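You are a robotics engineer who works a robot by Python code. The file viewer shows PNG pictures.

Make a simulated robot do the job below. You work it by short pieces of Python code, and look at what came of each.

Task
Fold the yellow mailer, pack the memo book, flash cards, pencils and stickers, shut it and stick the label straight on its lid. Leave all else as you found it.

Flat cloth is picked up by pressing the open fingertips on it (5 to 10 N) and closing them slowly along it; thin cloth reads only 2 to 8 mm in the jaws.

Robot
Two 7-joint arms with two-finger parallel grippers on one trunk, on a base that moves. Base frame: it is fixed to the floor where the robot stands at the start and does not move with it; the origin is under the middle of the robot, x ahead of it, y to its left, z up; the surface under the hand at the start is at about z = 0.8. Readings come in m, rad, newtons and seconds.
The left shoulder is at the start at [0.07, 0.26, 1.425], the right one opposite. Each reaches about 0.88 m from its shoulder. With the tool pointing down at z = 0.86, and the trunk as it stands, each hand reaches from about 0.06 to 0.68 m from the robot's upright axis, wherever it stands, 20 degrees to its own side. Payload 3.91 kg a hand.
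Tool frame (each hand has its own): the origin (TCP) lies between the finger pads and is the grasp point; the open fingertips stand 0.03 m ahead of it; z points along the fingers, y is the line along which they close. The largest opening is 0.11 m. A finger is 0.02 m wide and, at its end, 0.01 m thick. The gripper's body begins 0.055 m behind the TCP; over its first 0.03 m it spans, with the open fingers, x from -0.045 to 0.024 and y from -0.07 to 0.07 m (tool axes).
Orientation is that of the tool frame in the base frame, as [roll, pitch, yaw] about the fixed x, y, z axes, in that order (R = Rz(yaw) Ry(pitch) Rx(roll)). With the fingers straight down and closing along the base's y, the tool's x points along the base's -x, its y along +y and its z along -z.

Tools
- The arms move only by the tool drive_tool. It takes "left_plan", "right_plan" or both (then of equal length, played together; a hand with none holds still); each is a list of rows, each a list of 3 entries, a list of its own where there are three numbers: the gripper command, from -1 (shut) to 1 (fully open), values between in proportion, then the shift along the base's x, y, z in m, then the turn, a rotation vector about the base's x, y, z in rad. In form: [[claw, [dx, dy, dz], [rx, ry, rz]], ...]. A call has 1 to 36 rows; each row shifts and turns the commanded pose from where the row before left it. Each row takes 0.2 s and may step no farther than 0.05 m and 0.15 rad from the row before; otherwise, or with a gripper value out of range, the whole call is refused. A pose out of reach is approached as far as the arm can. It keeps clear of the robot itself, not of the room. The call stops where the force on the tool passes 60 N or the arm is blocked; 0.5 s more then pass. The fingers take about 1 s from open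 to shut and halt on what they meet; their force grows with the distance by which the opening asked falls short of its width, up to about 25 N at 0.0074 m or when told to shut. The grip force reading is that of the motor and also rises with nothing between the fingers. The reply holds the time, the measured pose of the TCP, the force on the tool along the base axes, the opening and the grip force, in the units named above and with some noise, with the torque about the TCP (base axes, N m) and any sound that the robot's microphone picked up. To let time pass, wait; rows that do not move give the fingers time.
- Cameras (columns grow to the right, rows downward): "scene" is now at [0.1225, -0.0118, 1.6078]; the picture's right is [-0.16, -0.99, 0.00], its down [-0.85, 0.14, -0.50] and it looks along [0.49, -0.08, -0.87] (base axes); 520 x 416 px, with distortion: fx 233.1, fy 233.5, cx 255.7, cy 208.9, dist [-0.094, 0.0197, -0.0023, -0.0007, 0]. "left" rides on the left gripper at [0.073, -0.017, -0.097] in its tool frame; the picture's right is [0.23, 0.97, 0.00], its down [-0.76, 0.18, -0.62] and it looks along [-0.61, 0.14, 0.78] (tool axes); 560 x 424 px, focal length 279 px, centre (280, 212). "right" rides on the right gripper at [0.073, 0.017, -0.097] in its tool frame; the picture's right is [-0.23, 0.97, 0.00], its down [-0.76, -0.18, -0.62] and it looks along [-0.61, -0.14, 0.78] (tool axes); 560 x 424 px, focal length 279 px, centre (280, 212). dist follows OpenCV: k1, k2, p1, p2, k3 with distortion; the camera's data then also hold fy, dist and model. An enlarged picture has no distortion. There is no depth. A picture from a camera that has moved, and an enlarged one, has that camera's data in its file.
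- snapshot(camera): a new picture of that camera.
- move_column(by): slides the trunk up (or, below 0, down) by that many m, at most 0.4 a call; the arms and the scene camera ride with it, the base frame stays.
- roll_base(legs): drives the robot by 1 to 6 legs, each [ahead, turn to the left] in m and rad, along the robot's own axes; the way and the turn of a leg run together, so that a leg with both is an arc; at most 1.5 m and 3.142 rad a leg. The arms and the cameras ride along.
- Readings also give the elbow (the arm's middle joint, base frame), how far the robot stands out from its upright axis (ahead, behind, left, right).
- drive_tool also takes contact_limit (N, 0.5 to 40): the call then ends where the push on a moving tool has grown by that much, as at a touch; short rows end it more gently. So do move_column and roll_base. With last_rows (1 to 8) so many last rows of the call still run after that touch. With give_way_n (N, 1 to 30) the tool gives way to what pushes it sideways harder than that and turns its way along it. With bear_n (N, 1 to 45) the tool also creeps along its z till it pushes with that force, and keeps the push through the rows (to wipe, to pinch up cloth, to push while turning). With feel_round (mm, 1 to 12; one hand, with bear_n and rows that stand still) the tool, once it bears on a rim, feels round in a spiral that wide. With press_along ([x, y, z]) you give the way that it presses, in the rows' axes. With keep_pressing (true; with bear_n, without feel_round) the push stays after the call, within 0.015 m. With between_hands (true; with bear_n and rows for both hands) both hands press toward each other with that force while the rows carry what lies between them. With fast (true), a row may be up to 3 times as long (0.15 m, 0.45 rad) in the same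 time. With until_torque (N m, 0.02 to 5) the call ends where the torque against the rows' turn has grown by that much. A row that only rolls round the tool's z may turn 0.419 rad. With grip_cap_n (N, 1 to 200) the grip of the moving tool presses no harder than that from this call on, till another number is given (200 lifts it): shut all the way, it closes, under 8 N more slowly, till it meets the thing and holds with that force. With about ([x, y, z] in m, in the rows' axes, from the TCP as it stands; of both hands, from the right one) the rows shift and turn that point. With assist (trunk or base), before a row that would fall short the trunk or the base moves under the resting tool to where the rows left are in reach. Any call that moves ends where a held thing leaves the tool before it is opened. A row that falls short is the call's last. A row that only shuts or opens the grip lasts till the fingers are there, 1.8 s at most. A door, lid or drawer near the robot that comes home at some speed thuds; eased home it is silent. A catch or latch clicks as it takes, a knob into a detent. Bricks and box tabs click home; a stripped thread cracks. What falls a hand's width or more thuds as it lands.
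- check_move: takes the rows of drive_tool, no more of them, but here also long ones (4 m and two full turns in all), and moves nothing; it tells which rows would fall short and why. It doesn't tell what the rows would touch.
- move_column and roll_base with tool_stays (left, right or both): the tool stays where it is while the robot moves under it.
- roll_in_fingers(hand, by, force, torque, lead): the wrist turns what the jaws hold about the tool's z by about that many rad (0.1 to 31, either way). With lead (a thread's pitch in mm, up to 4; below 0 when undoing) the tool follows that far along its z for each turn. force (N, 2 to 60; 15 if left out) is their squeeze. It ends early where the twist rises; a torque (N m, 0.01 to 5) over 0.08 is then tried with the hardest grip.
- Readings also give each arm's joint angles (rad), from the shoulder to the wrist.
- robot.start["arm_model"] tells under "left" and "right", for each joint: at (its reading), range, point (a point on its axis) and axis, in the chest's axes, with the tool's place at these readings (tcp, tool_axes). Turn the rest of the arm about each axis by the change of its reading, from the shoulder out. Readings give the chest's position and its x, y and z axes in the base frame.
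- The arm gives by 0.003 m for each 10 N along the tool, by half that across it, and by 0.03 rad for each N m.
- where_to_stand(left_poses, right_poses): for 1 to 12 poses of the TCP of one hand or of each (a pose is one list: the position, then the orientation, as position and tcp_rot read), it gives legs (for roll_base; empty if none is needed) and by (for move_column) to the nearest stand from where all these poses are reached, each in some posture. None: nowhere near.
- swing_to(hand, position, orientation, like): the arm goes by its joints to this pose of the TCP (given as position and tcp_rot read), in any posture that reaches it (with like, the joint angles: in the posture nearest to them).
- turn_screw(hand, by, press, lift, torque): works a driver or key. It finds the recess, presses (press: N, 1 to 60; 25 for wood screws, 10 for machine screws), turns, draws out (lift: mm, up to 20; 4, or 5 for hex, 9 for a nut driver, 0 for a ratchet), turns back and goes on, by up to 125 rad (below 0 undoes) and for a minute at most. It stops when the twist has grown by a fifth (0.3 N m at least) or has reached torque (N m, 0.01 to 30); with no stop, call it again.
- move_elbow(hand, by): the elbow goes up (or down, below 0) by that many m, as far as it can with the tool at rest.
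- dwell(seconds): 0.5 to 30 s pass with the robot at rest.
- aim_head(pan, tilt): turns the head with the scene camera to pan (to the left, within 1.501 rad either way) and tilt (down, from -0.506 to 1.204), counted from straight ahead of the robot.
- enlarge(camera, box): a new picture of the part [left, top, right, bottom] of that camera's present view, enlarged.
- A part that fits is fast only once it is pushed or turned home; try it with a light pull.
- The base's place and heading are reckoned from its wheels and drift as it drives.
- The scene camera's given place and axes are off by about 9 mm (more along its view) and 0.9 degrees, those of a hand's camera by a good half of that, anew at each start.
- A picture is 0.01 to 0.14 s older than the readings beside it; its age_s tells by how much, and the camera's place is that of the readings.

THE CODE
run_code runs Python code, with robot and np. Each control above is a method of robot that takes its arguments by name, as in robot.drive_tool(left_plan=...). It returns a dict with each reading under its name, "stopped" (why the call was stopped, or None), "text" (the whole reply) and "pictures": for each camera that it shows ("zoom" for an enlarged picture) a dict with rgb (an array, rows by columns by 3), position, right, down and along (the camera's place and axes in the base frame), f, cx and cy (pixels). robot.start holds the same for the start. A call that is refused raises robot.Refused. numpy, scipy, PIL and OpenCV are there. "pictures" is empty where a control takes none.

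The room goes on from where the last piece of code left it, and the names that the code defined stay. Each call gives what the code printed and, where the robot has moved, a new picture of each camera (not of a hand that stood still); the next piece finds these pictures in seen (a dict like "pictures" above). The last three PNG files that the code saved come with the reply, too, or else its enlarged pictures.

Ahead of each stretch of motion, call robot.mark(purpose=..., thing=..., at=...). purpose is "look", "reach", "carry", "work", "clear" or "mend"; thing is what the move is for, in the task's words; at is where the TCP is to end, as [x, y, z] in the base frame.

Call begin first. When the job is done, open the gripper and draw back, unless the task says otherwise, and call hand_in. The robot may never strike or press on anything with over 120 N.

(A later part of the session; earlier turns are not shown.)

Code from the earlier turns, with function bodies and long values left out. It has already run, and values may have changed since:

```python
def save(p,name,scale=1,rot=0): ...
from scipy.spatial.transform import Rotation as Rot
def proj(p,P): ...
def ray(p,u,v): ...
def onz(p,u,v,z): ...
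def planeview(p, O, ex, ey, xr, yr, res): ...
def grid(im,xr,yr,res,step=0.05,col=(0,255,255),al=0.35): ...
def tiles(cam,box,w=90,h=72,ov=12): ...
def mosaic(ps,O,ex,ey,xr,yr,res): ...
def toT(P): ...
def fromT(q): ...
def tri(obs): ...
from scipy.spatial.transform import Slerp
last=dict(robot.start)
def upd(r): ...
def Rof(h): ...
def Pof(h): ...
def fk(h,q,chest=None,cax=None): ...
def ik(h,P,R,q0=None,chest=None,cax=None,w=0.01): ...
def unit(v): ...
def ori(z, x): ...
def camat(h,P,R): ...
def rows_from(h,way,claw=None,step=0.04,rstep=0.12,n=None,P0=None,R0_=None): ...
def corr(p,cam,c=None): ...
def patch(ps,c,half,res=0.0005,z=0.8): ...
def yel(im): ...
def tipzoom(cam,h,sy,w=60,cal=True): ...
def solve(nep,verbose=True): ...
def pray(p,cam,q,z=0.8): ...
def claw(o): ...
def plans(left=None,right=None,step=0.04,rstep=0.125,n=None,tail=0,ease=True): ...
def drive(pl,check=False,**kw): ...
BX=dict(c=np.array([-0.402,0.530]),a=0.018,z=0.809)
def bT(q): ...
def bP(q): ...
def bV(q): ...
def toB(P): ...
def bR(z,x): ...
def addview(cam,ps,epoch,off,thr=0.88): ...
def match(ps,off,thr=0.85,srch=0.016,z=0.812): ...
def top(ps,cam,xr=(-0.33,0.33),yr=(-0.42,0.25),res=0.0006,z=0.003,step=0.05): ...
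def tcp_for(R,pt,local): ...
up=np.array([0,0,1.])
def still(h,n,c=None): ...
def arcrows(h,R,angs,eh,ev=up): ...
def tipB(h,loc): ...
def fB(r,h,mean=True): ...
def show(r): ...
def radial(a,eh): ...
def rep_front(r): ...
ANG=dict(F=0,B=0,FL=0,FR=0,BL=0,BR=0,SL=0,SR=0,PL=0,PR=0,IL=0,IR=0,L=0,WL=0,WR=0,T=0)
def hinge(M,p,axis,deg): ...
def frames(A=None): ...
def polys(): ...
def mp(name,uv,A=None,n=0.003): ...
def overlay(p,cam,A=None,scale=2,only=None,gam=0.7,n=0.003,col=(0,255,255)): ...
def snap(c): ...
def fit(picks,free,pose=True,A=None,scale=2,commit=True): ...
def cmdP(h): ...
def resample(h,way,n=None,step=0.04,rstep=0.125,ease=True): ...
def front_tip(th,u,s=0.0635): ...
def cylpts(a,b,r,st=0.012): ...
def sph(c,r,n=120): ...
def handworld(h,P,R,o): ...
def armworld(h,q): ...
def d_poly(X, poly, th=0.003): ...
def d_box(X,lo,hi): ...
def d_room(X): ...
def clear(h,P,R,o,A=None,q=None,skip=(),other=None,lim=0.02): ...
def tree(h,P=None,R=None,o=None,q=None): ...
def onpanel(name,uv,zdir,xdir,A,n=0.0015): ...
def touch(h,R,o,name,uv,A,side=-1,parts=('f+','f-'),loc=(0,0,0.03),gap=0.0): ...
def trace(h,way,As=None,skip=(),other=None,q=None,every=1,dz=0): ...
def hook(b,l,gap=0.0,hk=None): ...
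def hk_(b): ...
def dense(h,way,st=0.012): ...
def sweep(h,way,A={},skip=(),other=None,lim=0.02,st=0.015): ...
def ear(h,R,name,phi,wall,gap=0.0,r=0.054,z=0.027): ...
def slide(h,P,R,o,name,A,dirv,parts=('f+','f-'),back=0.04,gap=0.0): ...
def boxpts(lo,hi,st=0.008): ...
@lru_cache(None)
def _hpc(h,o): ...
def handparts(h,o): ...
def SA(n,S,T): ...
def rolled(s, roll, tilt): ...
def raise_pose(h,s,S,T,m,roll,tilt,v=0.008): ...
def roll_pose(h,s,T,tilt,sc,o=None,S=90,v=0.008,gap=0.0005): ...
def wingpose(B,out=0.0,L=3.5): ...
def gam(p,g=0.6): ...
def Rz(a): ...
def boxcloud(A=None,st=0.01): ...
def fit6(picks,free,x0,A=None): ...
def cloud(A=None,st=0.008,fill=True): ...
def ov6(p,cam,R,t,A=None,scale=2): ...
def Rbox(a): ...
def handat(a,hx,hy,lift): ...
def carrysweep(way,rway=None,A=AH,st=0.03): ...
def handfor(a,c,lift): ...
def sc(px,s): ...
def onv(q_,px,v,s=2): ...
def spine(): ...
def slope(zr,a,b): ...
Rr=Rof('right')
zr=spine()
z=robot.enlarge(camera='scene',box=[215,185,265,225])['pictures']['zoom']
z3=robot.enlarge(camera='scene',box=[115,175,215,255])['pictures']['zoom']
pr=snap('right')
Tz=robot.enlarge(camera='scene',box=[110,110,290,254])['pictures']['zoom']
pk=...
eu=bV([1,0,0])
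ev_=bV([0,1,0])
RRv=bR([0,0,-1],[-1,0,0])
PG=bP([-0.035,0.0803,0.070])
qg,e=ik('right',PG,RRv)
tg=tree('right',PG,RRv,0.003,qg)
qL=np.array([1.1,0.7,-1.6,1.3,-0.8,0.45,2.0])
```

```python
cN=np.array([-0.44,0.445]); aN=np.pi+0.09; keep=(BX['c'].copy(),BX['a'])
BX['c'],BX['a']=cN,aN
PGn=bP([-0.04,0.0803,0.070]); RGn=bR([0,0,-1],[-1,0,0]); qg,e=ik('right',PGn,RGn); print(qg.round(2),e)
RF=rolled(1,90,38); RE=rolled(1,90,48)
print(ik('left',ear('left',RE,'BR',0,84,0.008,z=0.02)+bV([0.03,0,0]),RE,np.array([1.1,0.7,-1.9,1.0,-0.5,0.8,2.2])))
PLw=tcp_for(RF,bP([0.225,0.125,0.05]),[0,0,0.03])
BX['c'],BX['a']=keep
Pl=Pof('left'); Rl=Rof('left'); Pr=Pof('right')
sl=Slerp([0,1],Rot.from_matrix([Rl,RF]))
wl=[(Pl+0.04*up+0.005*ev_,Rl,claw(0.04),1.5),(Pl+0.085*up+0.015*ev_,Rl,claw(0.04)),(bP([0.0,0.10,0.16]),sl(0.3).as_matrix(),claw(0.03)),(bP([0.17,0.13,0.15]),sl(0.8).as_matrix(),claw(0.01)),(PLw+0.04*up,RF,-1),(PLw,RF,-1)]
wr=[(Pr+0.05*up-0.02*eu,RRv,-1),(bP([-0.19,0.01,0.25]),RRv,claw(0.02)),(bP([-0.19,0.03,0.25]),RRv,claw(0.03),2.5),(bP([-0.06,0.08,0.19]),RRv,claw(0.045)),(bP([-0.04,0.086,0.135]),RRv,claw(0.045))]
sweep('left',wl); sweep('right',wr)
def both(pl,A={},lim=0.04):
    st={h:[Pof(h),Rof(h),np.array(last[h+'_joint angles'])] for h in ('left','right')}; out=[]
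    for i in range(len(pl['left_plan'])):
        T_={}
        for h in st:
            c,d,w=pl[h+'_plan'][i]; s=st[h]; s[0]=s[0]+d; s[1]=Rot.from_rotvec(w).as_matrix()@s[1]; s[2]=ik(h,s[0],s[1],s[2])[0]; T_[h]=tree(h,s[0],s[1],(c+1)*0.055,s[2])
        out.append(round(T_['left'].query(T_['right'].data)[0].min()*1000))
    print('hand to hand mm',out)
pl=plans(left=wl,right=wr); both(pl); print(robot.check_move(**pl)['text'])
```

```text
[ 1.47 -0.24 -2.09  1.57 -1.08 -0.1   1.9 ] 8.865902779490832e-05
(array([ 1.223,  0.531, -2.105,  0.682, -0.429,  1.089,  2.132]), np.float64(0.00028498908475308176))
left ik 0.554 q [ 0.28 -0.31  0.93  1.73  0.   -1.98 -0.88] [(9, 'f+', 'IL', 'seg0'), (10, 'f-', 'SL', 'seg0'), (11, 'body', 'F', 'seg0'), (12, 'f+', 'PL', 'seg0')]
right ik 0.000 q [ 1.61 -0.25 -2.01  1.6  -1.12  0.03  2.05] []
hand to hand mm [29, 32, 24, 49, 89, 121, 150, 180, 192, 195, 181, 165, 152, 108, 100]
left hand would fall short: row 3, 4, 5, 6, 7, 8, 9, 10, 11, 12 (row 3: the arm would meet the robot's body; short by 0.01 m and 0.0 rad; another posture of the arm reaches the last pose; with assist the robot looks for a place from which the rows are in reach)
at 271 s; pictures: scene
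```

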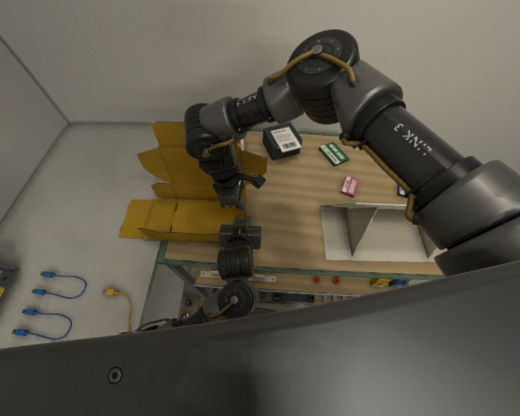

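```python
Wc=Pl-0.19*Rl[:,2]; Rp=Rot.from_rotvec(-np.radians(14)*eu).as_matrix()
P1=Wc+Rp@(Pl-Wc)+0.018*up; R1=Rp@Rl; print('tip',toB(P1+R1@[0,0,0.03]))
R2=Rz(-0.35)@R1; R3=Rz(-0.8)@Rl
wl=[(P1,R1,claw(0.04),2.5),(bP([-0.07,0.03,0.145]),R2,claw(0.04)),(bP([0.04,0.055,0.15]),R3,claw(0.03)),(bP([0.17,0.11,0.145]),Slerp([0,1],Rot.from_matrix([R3,RF]))(0.7).as_matrix(),claw(0.01)),(PLw+0.04*up,RF,-1),(PLw,RF,-1)]
wr=[(Pr+0.06*up-0.04*eu,RRv,-1),(bP([-0.2,0.01,0.26]),RRv,claw(0.02)),(bP([-0.2,0.03,0.26]),RRv,claw(0.03),3),(bP([-0.06,0.08,0.19]),RRv,claw(0.045)),(bP([-0.04,0.086,0.135]),RRv,claw(0.045))]
sweep('left',wl); sweep('right',wr)
pl=plans(left=wl,right=wr); both(pl); print(robot.check_move(**pl)['text'])
```

```text
tip [-0.121 -0.015  0.111]
left ik 0.000 q [ 0.88  1.21 -1.43  1.83 -0.85  0.26  1.99] [(0, 'body', 'F', 'seg0'), (4, 'body', 'FL', 'seg0'), (4, 'f+', 'IL', 'seg0'), (6, 'f-', 'SL', 'seg0'), (7, 'body', 'SL', 'seg0'), (7, 'f+', 'PL', 'seg0'), (9, 'body', 'PL', 'seg0'), (9, 'f-', 'PL', 'seg0')]
right ik 0.000 q [ 1.61 -0.25 -2.01  1.6  -1.12  0.03  2.05] []
hand to hand mm [25, 19, 12, 27, 54, 87, 131, 160, 182, 206, 225, 240, 235, 225, 216, 208, 203, 200, 200, 209, 212, 209]
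every row is in reach
at 271 s; pictures: scene
```

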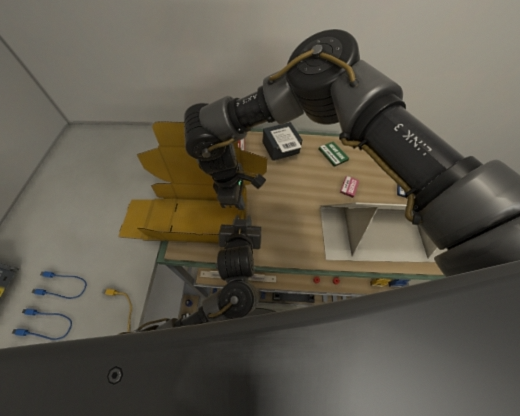

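```python
robot.mark(purpose='reach',thing='front wall and front ear of the yellow mailer',at=bP([-0.04,0.0803,0.07]).tolist())
Pb=Pl-0.007*Rl[:,2]+0.004*up
wl=[(Pl,Rl,claw(0.04),2.5),(Pb,Rl,claw(0.04),1),(P1+0.004*ev_,R1,claw(0.04),2.5)]+wl[1:]
wr=[(Pr+0.07*up-0.03*eu,RRv,-1),(bP([-0.2,0.01,0.26]),RRv,claw(0.02)),(bP([-0.2,0.03,0.26]),RRv,claw(0.03),4),(bP([-0.06,0.08,0.19]),RRv,claw(0.045)),(bP([-0.04,0.086,0.135]),RRv,claw(0.045))]
sweep('left',wl); pl=plans(left=wl,right=wr); both(pl)
r=drive(pl,check=True)
plf=snap('left'); pr=snap('right'); save(overlay(pr,'right'),'a.png'); save(overlay(plf,'left'),'b.png')
Tz=robot.enlarge(camera='scene',box=[110,110,290,254])['pictures']['zoom']; save(overlay(Tz,'scene'),'c.png')
```

```text
left ik 0.000 q [ 0.88  1.21 -1.44  1.83 -0.85  0.26  1.99] [(0, 'f+', 'F', 'seg0'), (1, 'body', 'F', 'seg0'), (3, 'body', 'FL', 'seg0'), (5, 'body', 'PL', 'seg0'), (5, 'body', 'SL', 'seg0'), (8, 'body', 'IL', 'seg0'), (9, 'f+', 'IL', 'seg0'), (12, 'f-', 'SL', 'seg0')]
hand to hand mm [38, 51, 55, 63, 55, 51, 65, 83, 97, 120, 148, 174, 199, 219, 233, 222, 212, 205, 199, 195, 194, 195, 207, 212, 209]
t=277.6
  left B[0.2213, 0.175, 0.0757] F[-0.1, 0.4, -0.1] o=0.0002 gf=19.8
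  right B[-0.0408, 0.086, 0.1336] F[-0.7, -0.0, -0.7] o=0.0449 gf=0.0
at 278 s; pictures: scene, right, left, a.png, b.png, c.png
```

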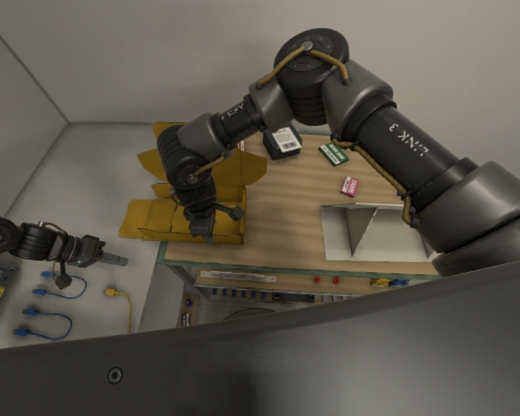

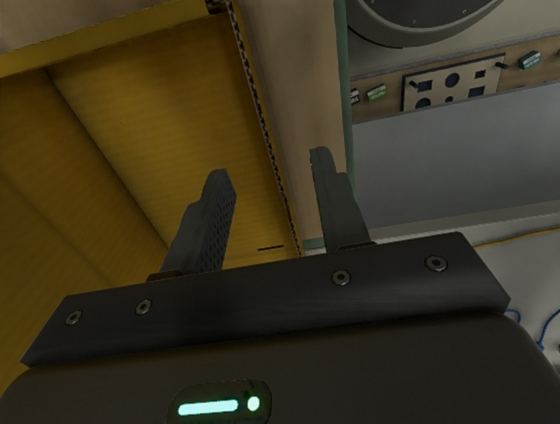

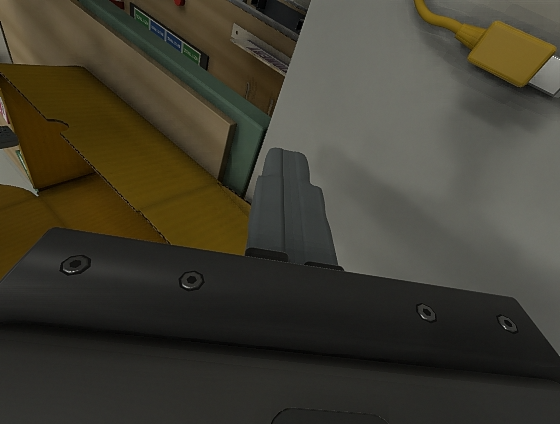

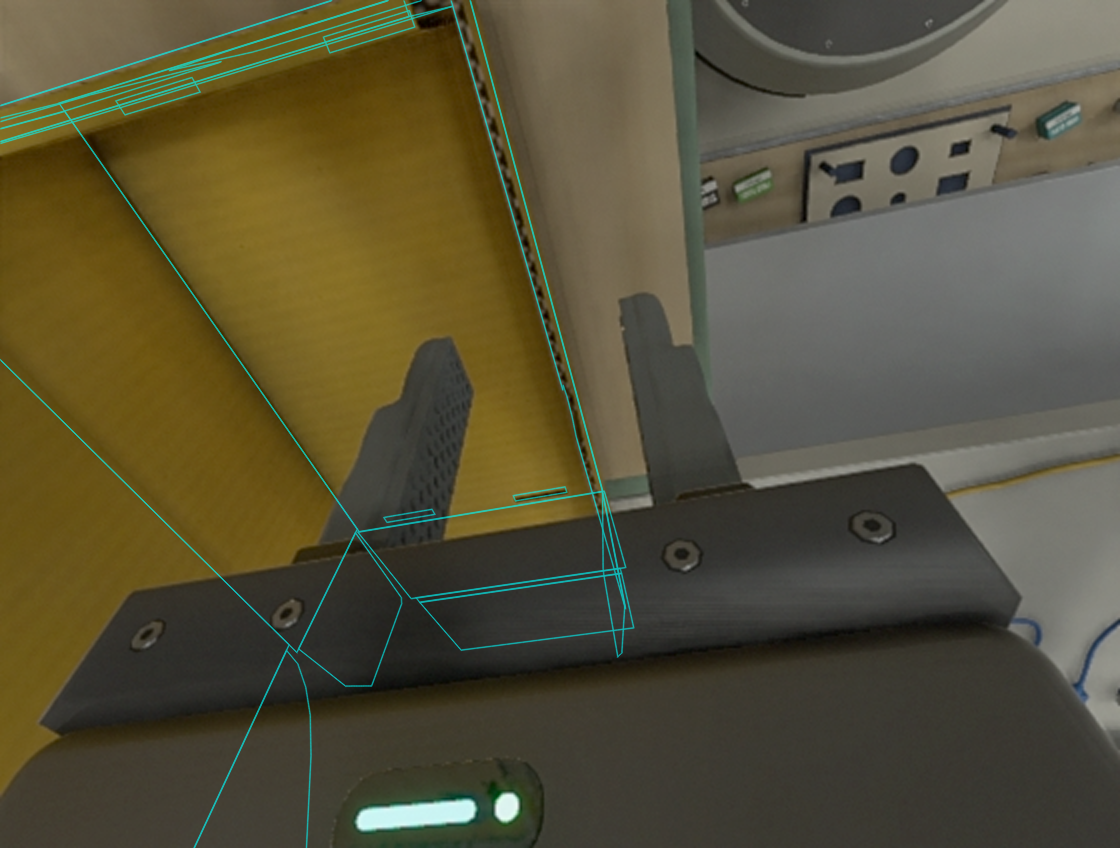

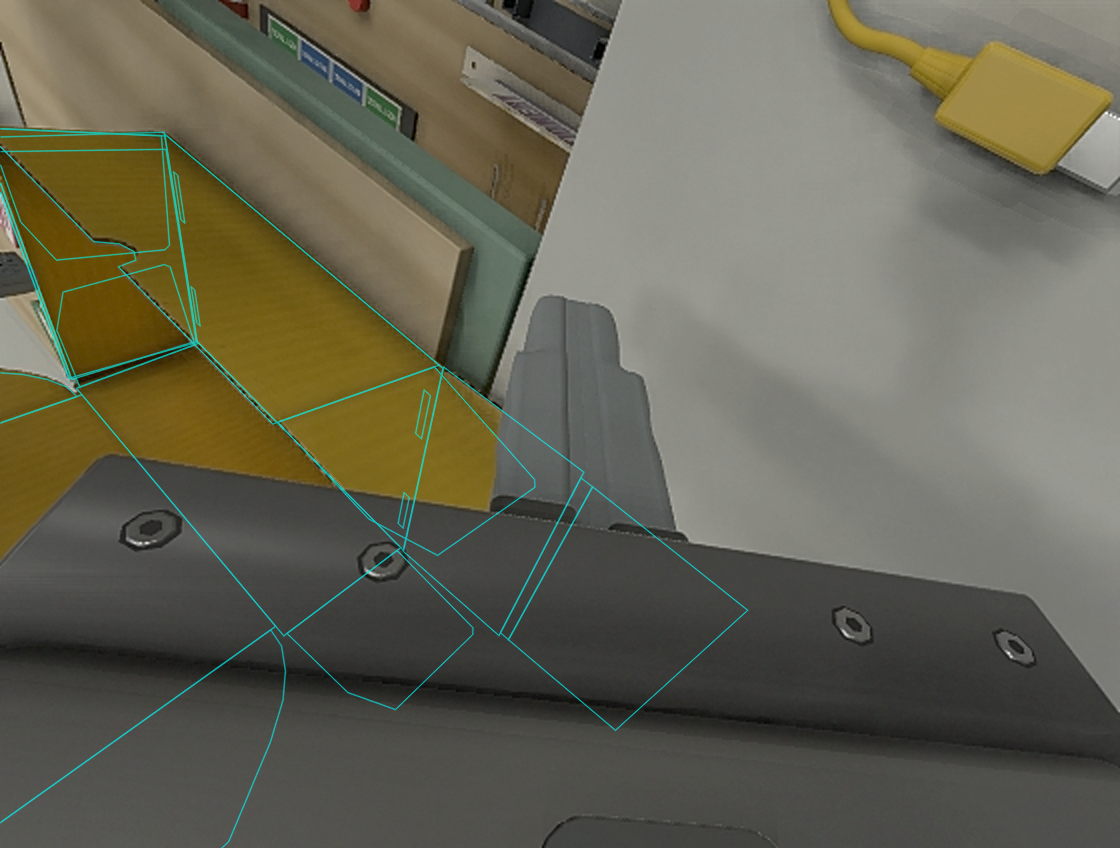

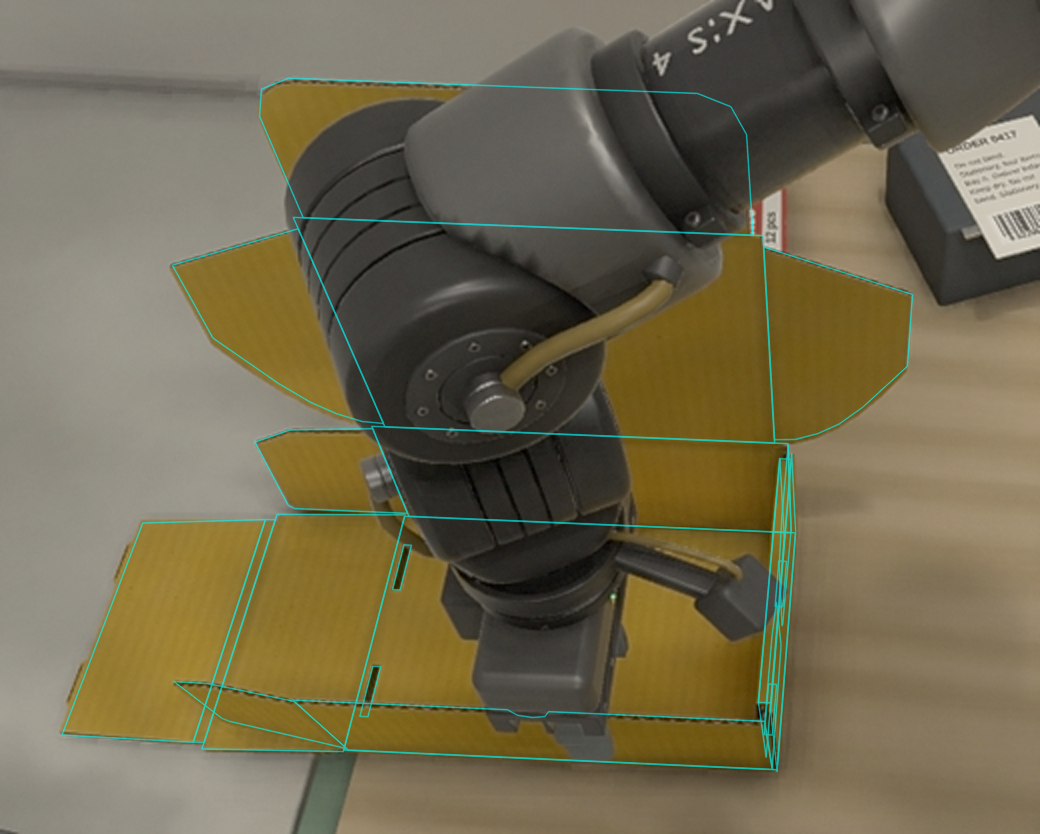

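```python
zl=robot.enlarge(camera='left',box=[0,50,140,210])['pictures']['zoom']; save(gam(zl,0.5),'b.png',1.6)
r=drive(plans(right=[(bP([-0.04,0.0825,0.09]),RRv,claw(0.035),1),(bP([-0.04,0.080,0.070]),RRv,claw(0.02),2)],ease=False))
r=drive({'right_plan':still('right',1,-1)})
gq=toB(Pof('right')); print(gq)
BX['c'],BX['a']=cN.copy(),aN; eu=bV([1,0,0]); ev_=bV([0,1,0]); RRv=bR([0,0,-1],[-1,0,0]); ANG['F']=90
robot.mark(purpose='carry',thing='yellow mailer',at=bP([gq[0],0.080,0.070]).tolist())
r=drive(plans(right=[(bP([gq[0],0.080,gq[2]]),RRv,-1,3)]))
r=drive({'right_plan':still('right',4,-1)},bear_n=12,keep_pressing=True)
plf=snap('left'); pr=snap('right'); save(overlay(pr,'right'),'a.png')
z3=robot.enlarge(camera='scene',box=[110,170,270,290])['pictures']['zoom']; save(overlay(z3,'scene'),'c.png')
```

```text
t=278.8
  left B[0.2217, 0.175, 0.0755] F[-0.8, -0.2, -0.2] o=0.0002 gf=19.5
  right B[-0.0389, 0.0798, 0.0723] F[-0.4, 0.3, 0.3] o=0.0203 gf=0.0
t=279.5
  left B[0.2215, 0.1751, 0.0755] F[0.3, -0.0, 0.0] o=0.0002 gf=19.1
  right B[-0.039, 0.0796, 0.0723] F[-0.0, -0.0, 0.2] o=0.0029 gf=25.3
[-0.039  0.08   0.072]
t=280.7
  left B[0.2429, 0.1247, 0.0755] F[-0.4, -0.8, -0.2] o=0.0002 gf=19.8
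  right B[-0.0395, 0.0796, 0.072] F[-0.3, -1.5, 2.8] o=0.0029 gf=24.5
t=281.6
  left B[0.243, 0.1259, 0.0764] F[0.1, 0.1, 0.0] o=0.0002 gf=19.0
  right B[-0.0397, 0.0799, 0.0716] F[0.1, -1.0, 9.5] o=0.0026 gf=25.2
  > right_still pressing with: 12
at 282 s; pictures: scene, right, b.png, a.png, c.png
```

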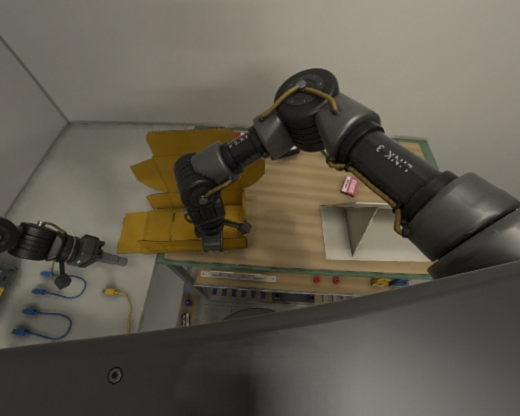

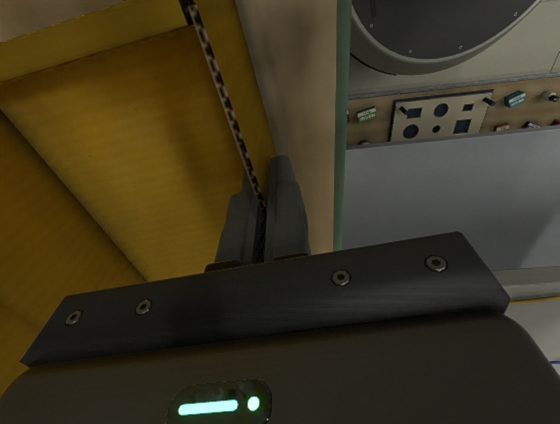

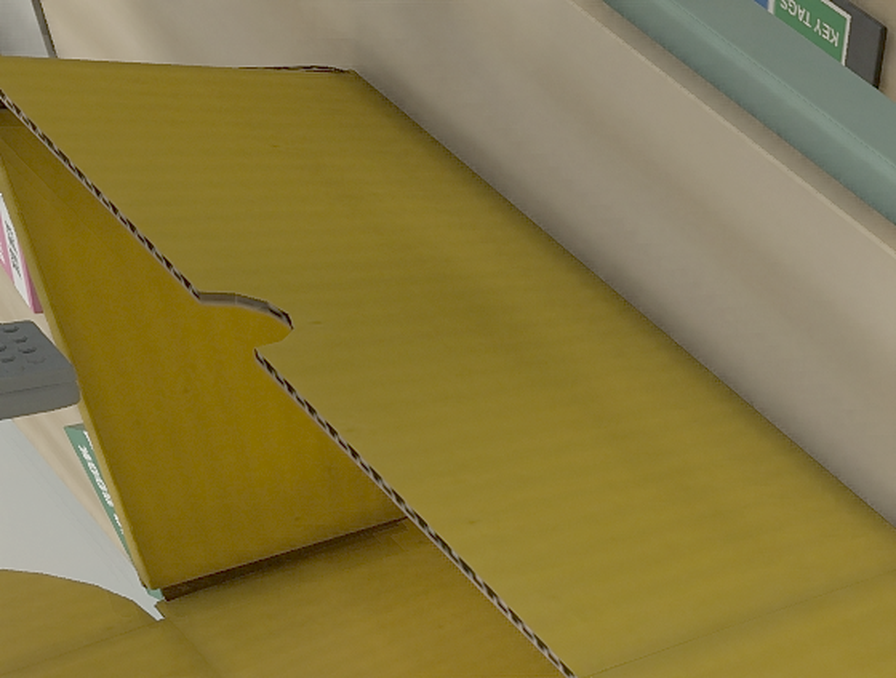

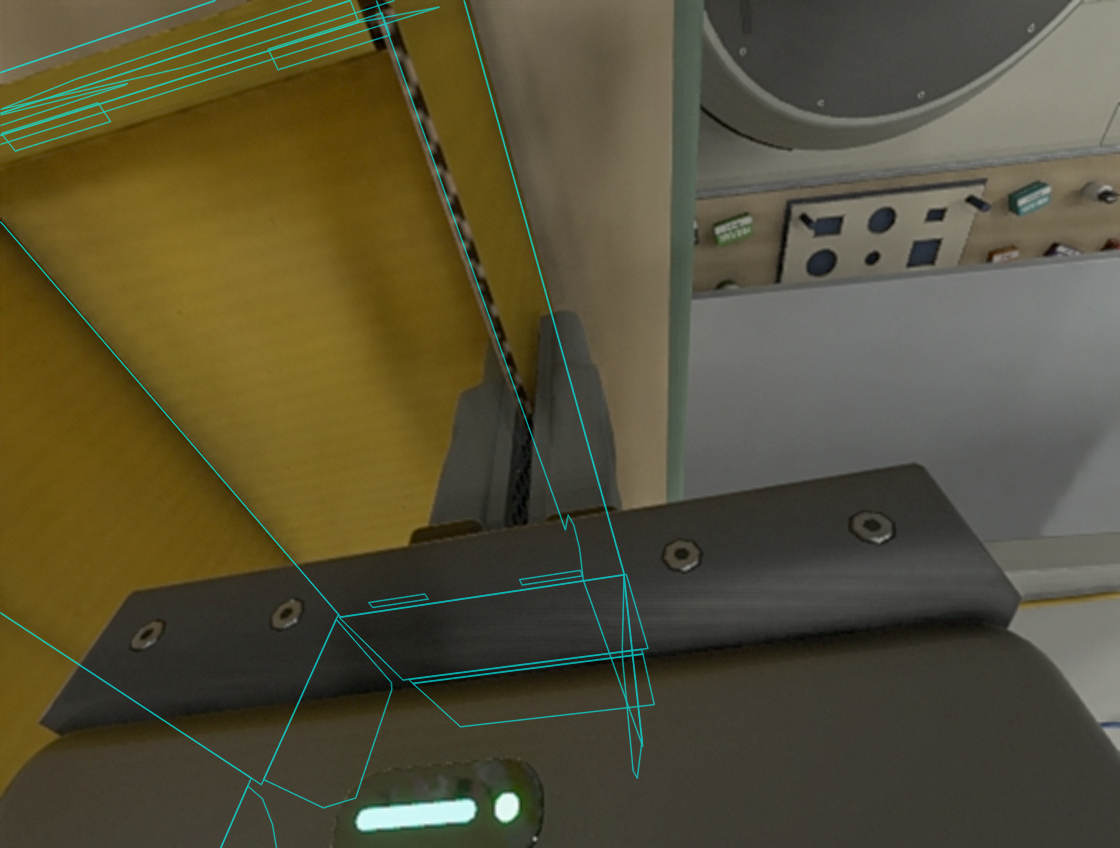

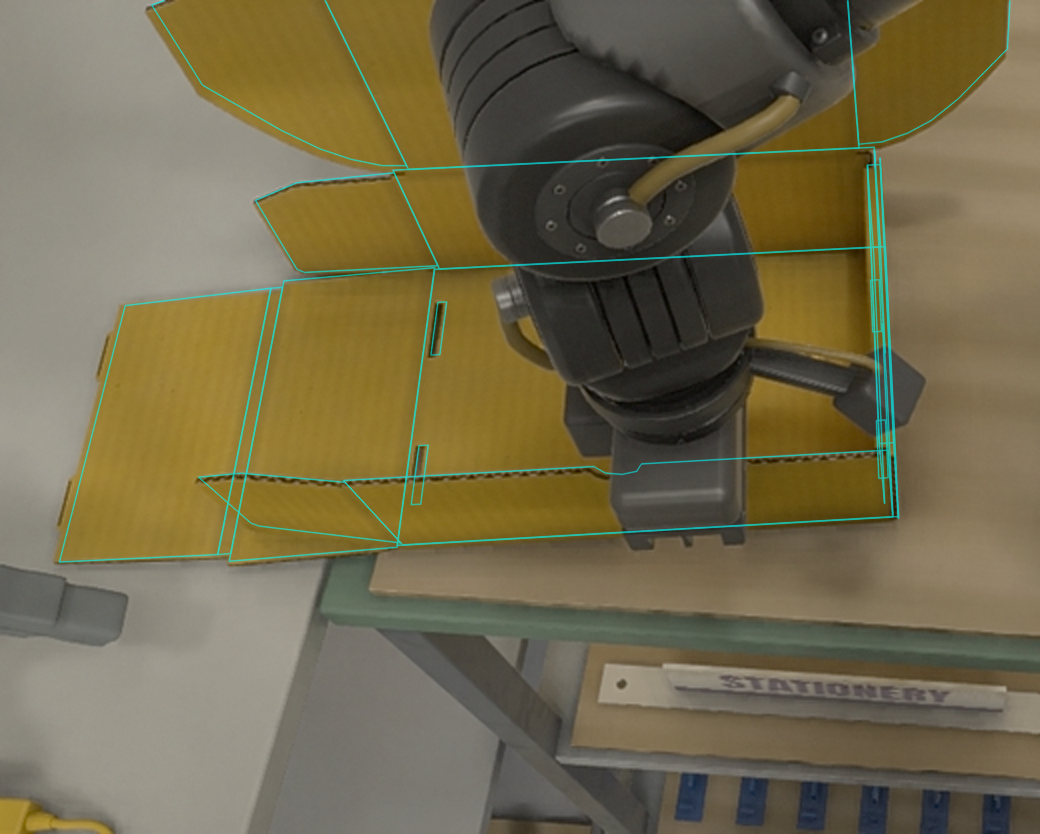

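```python
RF=rolled(1,90,38); RE=rolled(1,90,48)
Pe0=ear('left',RF,'FR',10,90,0.008)
wl=[(Pe0+bV([0.012,0.012,0.008]),RF,-1),(Pe0,RF,-1,1)]
seqE=[10,22,36,50,65,80,95,110,123,134,142,149]
we=[(ear('left',RF,'FR',p,90),RF,-1,1) for p in seqE]
trace('left',we,[{'FR':p} for p in seqE],skip=('FR',),other=tree('right'),every=4)
robot.mark(purpose='reach',thing='front ear of the yellow mailer',at=Pe0.tolist())
r=drive(plans(left=wl),check=True)
robot.mark(purpose='work',thing='front ear of the yellow mailer',at=we[-1][0].tolist())
r=drive(plans(left=we,ease=False),check=True)
r=show(robot.dwell(seconds=13))
plf=snap('left'); save(overlay(plf,'left',{'FR':149}),'b.png')
z3=robot.enlarge(camera='scene',box=[110,170,270,290])['pictures']['zoom']; save(overlay(z3,'scene',{'FR':149}),'c.png')
```

```text
0 [ 0.91  1.04 -1.45  1.75 -0.85  0.2   2.05] err 0.000 elb [-0.87  0.13  1.18] []
4 [ 0.97  0.92 -1.45  1.61 -0.89  0.22  2.06] err 0.000 elb [-0.85  0.17  1.17] []
8 [ 0.97  0.83 -1.44  1.64 -0.89  0.14  2.15] err 0.000 elb [-0.83  0.2   1.16] []
11 [ 0.95  0.82 -1.44  1.71 -0.87  0.08  2.2 ] err 0.000 elb [-0.83  0.2   1.15] []
t=282.8
  left B[0.1952, 0.0908, 0.051] F[0.3, 0.1, -0.5] o=0.0002 gf=19.3
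  right B[-0.0397, 0.0798, 0.0716] F[0.2, -0.2, 11.6] o=0.0026 gf=25.0
  > right_still pressing with: 12
t=285.7
  left B[0.101, 0.0395, 0.0554] F[0.8, -0.8, 0.9] o=0.0002 gf=20.1
  right B[-0.0397, 0.0798, 0.0715] F[0.8, -1.5, 11.3] o=0.0026 gf=24.7
  > right_still pressing with: 12
t=298.7
  left B[0.1007, 0.0395, 0.0556] F[0.7, -0.2, -0.1] o=0.0002 gf=19.3
  right B[-0.0397, 0.0815, 0.0711] F[-0.3, -1.2, 10.9] o=0.0026 gf=25.2
  > right_still pressing with: 12
at 299 s; pictures: scene, left, b.png, c.png
```

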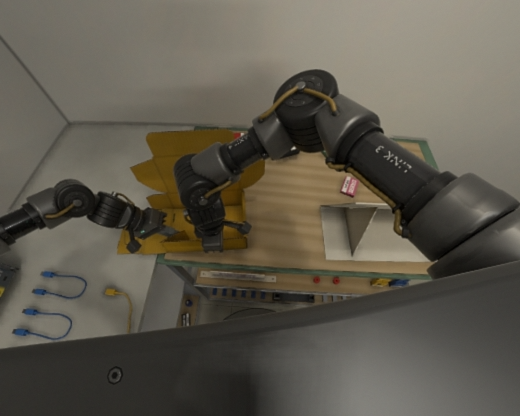

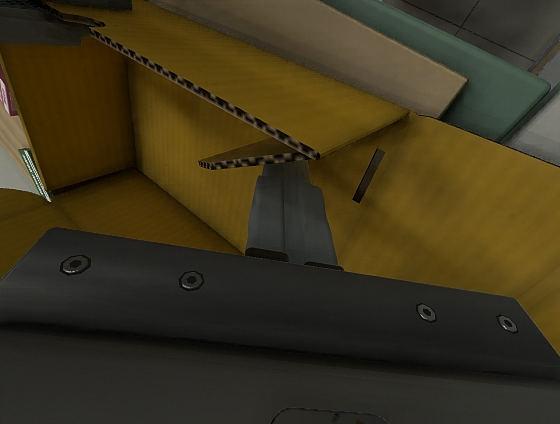

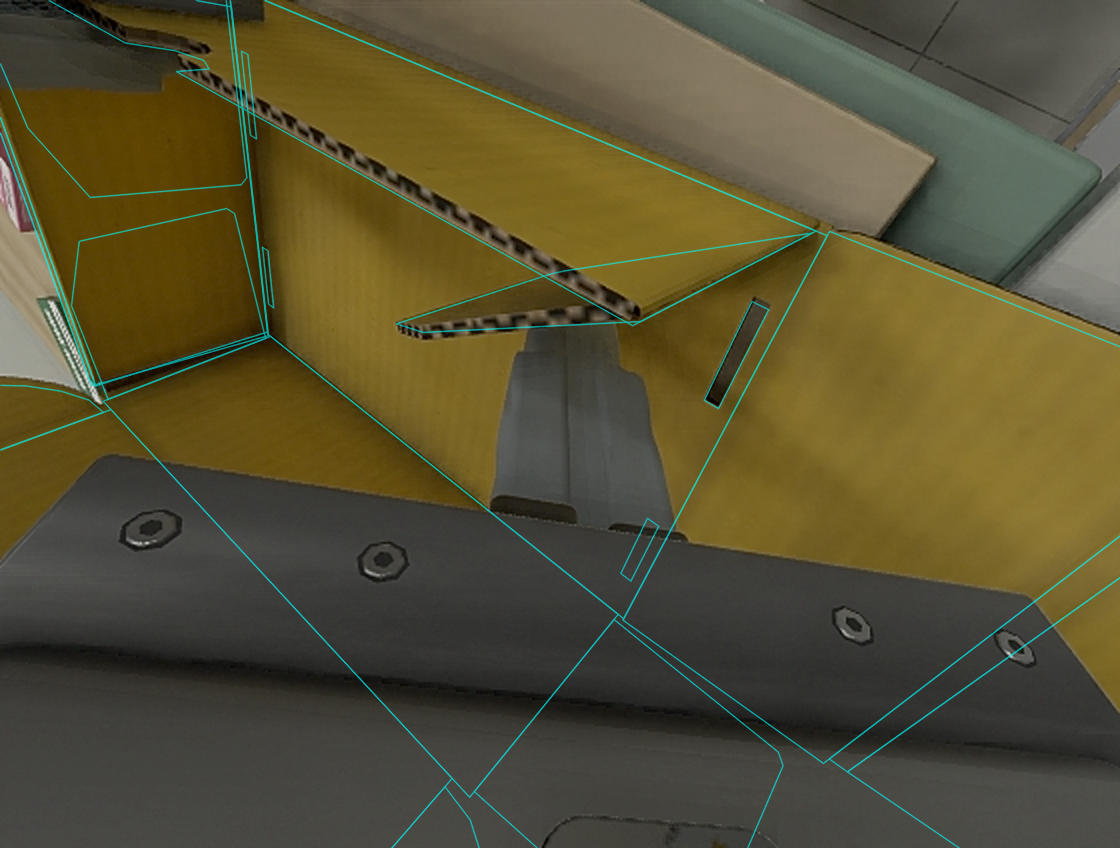

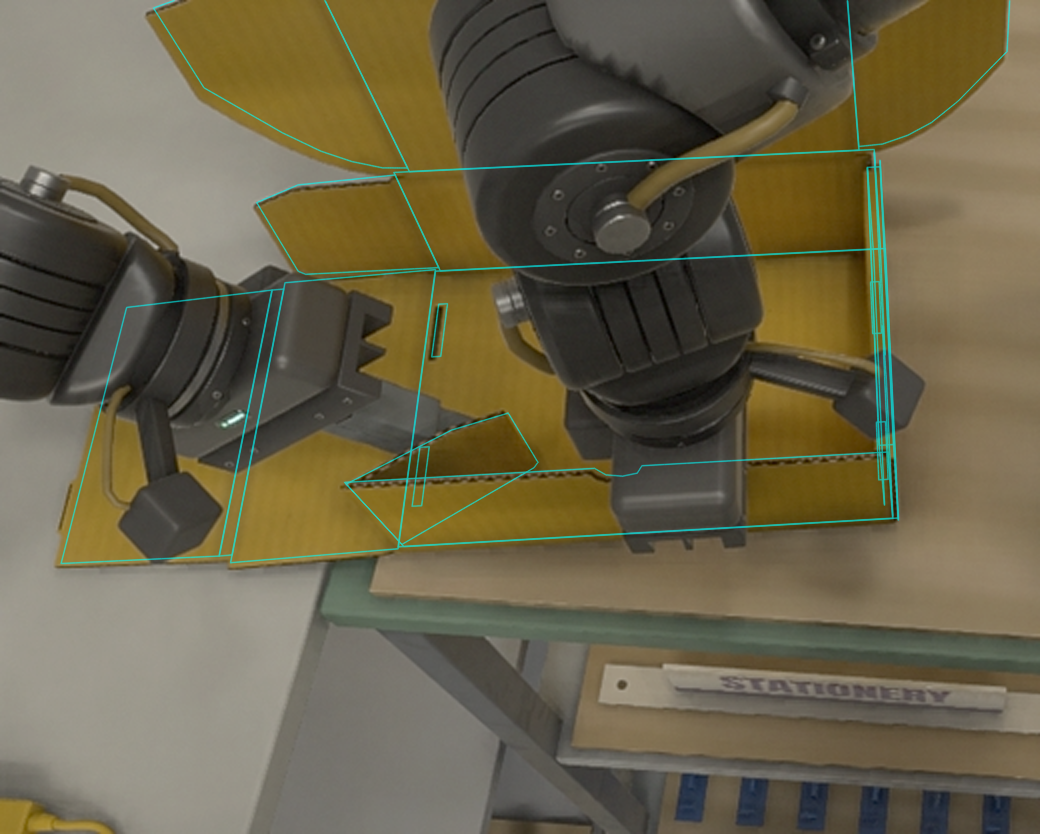

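```python
ANG['FR']=90
Pe0=ear('left',RE,'BR',0,84,0.009,z=0.021)
wl=[(ear('left',RF,'FR',p,90,g),RF,-1,1) for p,g in [(136,0),(120,0),(103,0),(88,0.002)]]
wl+=[(tcp_for(RE,bP([0.17,-0.005,0.036]),[0,0,0.03]),RE,-1),(tcp_for(RE,bP([0.222,-0.055,0.034]),[0,0,0.03]),RE,-1),(tcp_for(RE,bP([0.216,-0.103,0.028]),[0,0,0.03]),RE,-1),(Pe0,RE,-1,1.2)]
sweep('left',wl,skip=('FR',))
seqE=[(0,85),(8,90),(20,91),(35,91),(50,90),(65,88),(80,86),(95,85),(110,84),(123,83.5),(134,83),(142,83),(149,83)]
we=[(ear('left',RE,'BR',p,w,z=0.021),RE,-1,1) for p,w in seqE]
trace('left',we,[{'BR':p,'B':w} for p,w in seqE],skip=('BR',),other=tree('right'),every=3)
robot.mark(purpose='reach',thing='back ear of the yellow mailer',at=Pe0.tolist())
r=drive(plans(left=wl),check=True)
z3=robot.enlarge(camera='scene',box=[110,150,270,270])['pictures']['zoom']; save(overlay(z3,'scene'),'c.png')
plf=snap('left'); save(overlay(plf,'left'),'b.png')
```

```text
left ik 0.000 q [ 1.18  0.47 -1.86  0.59 -0.84  0.99  1.81] [(9, 'f-', 'BR', 'seg7'), (11, 'f+', 'BR', 'seg7'), (17, 'f+', 'side', 'seg7')]
0 [ 1.2   0.55 -1.89  0.78 -0.69  0.93  1.95] err 0.001 elb [-0.76  0.29  1.18] [(18, 'f+', 'side')]
3 [ 1.17  0.69 -1.81  1.04 -0.69  0.77  1.98] err 0.000 elb [-0.8   0.26  1.18] [(19, 'f+', 'side')]
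6 [ 1.13  0.77 -1.74  1.28 -0.66  0.6   2.06] err 0.000 elb [-0.82  0.23  1.18] []
9 [ 1.11  0.74 -1.71  1.35 -0.65  0.51  2.12] err 0.000 elb [-0.81  0.24  1.17] []
12 [ 1.12  0.68 -1.7   1.31 -0.65  0.5   2.14] err 0.000 elb [-0.79  0.25  1.17] [(3, 'body', 'WR'), (11, 'wrist', 'WR')]
t=301.3
  left B[0.1942, -0.1064, 0.0408] F[0.2, -0.1, -0.2] o=0.0002 gf=19.5
  right B[-0.0397, 0.0815, 0.0711] F[-0.6, -0.3, 11.9] o=0.0026 gf=24.5
  > right_still pressing with: 12
at 301 s; pictures: scene, left, c.png, b.png
```

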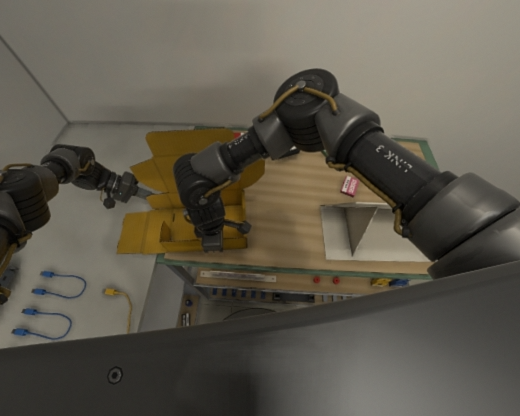

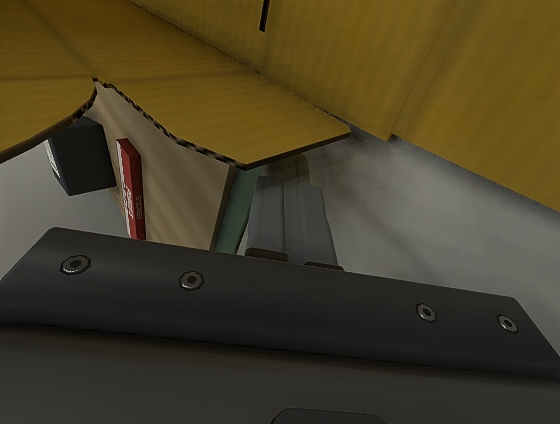

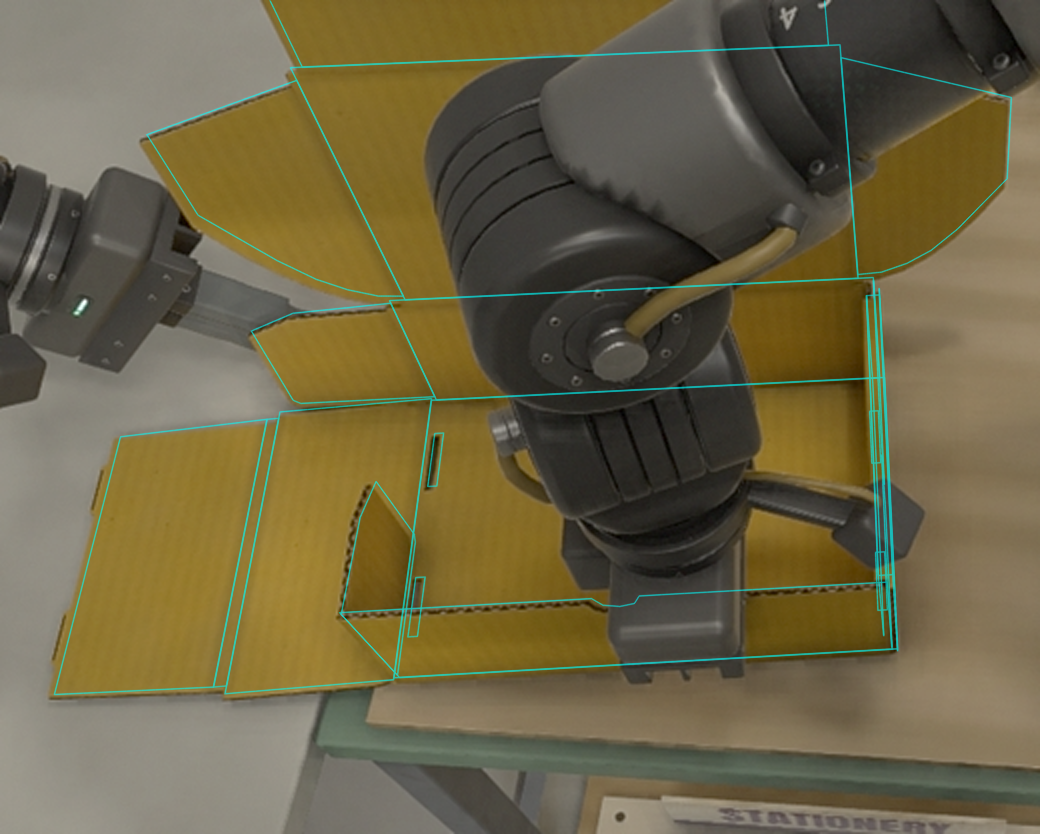

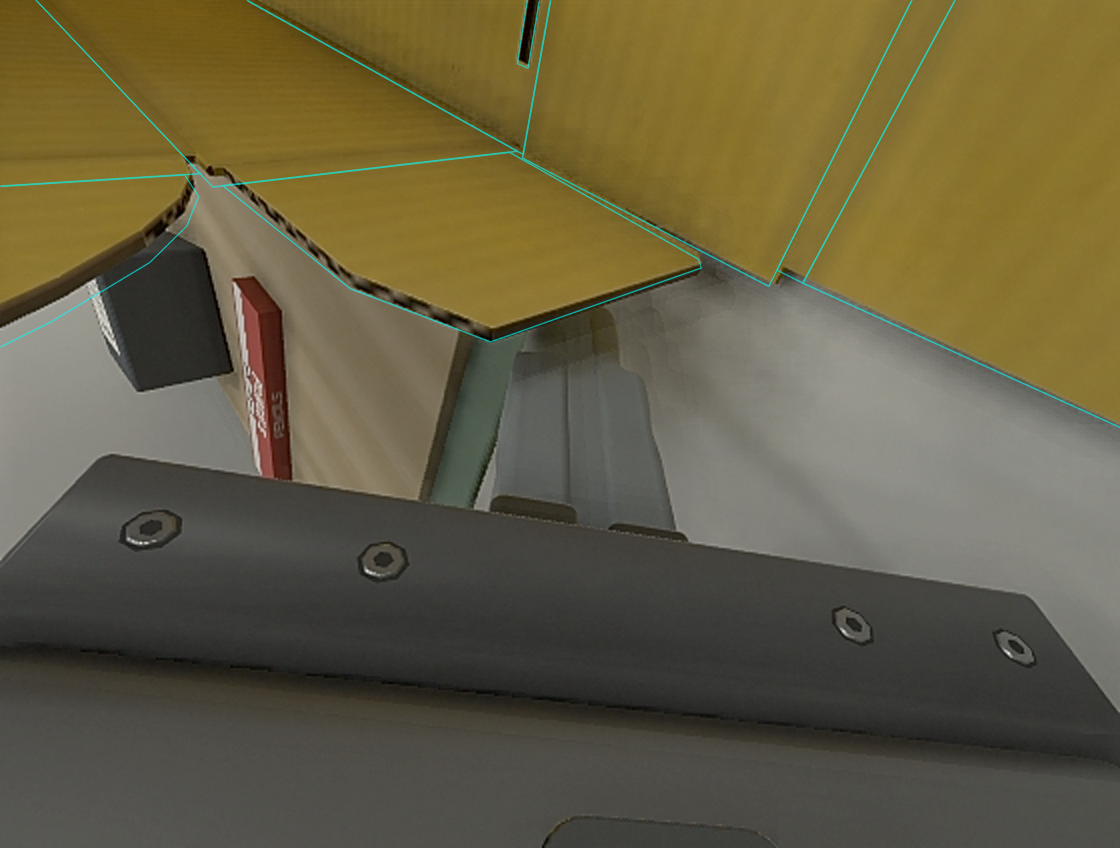

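```python
ANG['FR']=87
robot.mark(purpose='work',thing='back ear of the yellow mailer',at=we[-1][0].tolist())
r=drive(plans(left=we,ease=False,tail=1),check=True)
z3=robot.enlarge(camera='scene',box=[110,150,270,270])['pictures']['zoom']; save(overlay(z3,'scene',{'BR':149,'B':83}),'c.png')
r=show(robot.dwell(seconds=15))
plf=snap('left'); save(overlay(plf,'left',{'BR':149,'B':83}),'b.png')
```

```text
t=304.3
  left B[0.1049, -0.042, 0.048] F[1.2, 1.6, -0.5] o=0.0002 gf=19.6
  right B[-0.0396, 0.0813, 0.0711] F[-1.2, -1.9, 11.6] o=0.0026 gf=25.0
  > right_still pressing with: 12
t=319.3
  left B[0.1046, -0.0422, 0.0481] F[0.8, 0.7, -0.3] o=0.0002 gf=19.9
  right B[-0.0394, 0.0812, 0.0711] F[-0.9, -1.1, 11.0] o=0.0026 gf=25.7
  > right_still pressing with: 12
at 319 s; pictures: scene, left, c.png, b.png
```

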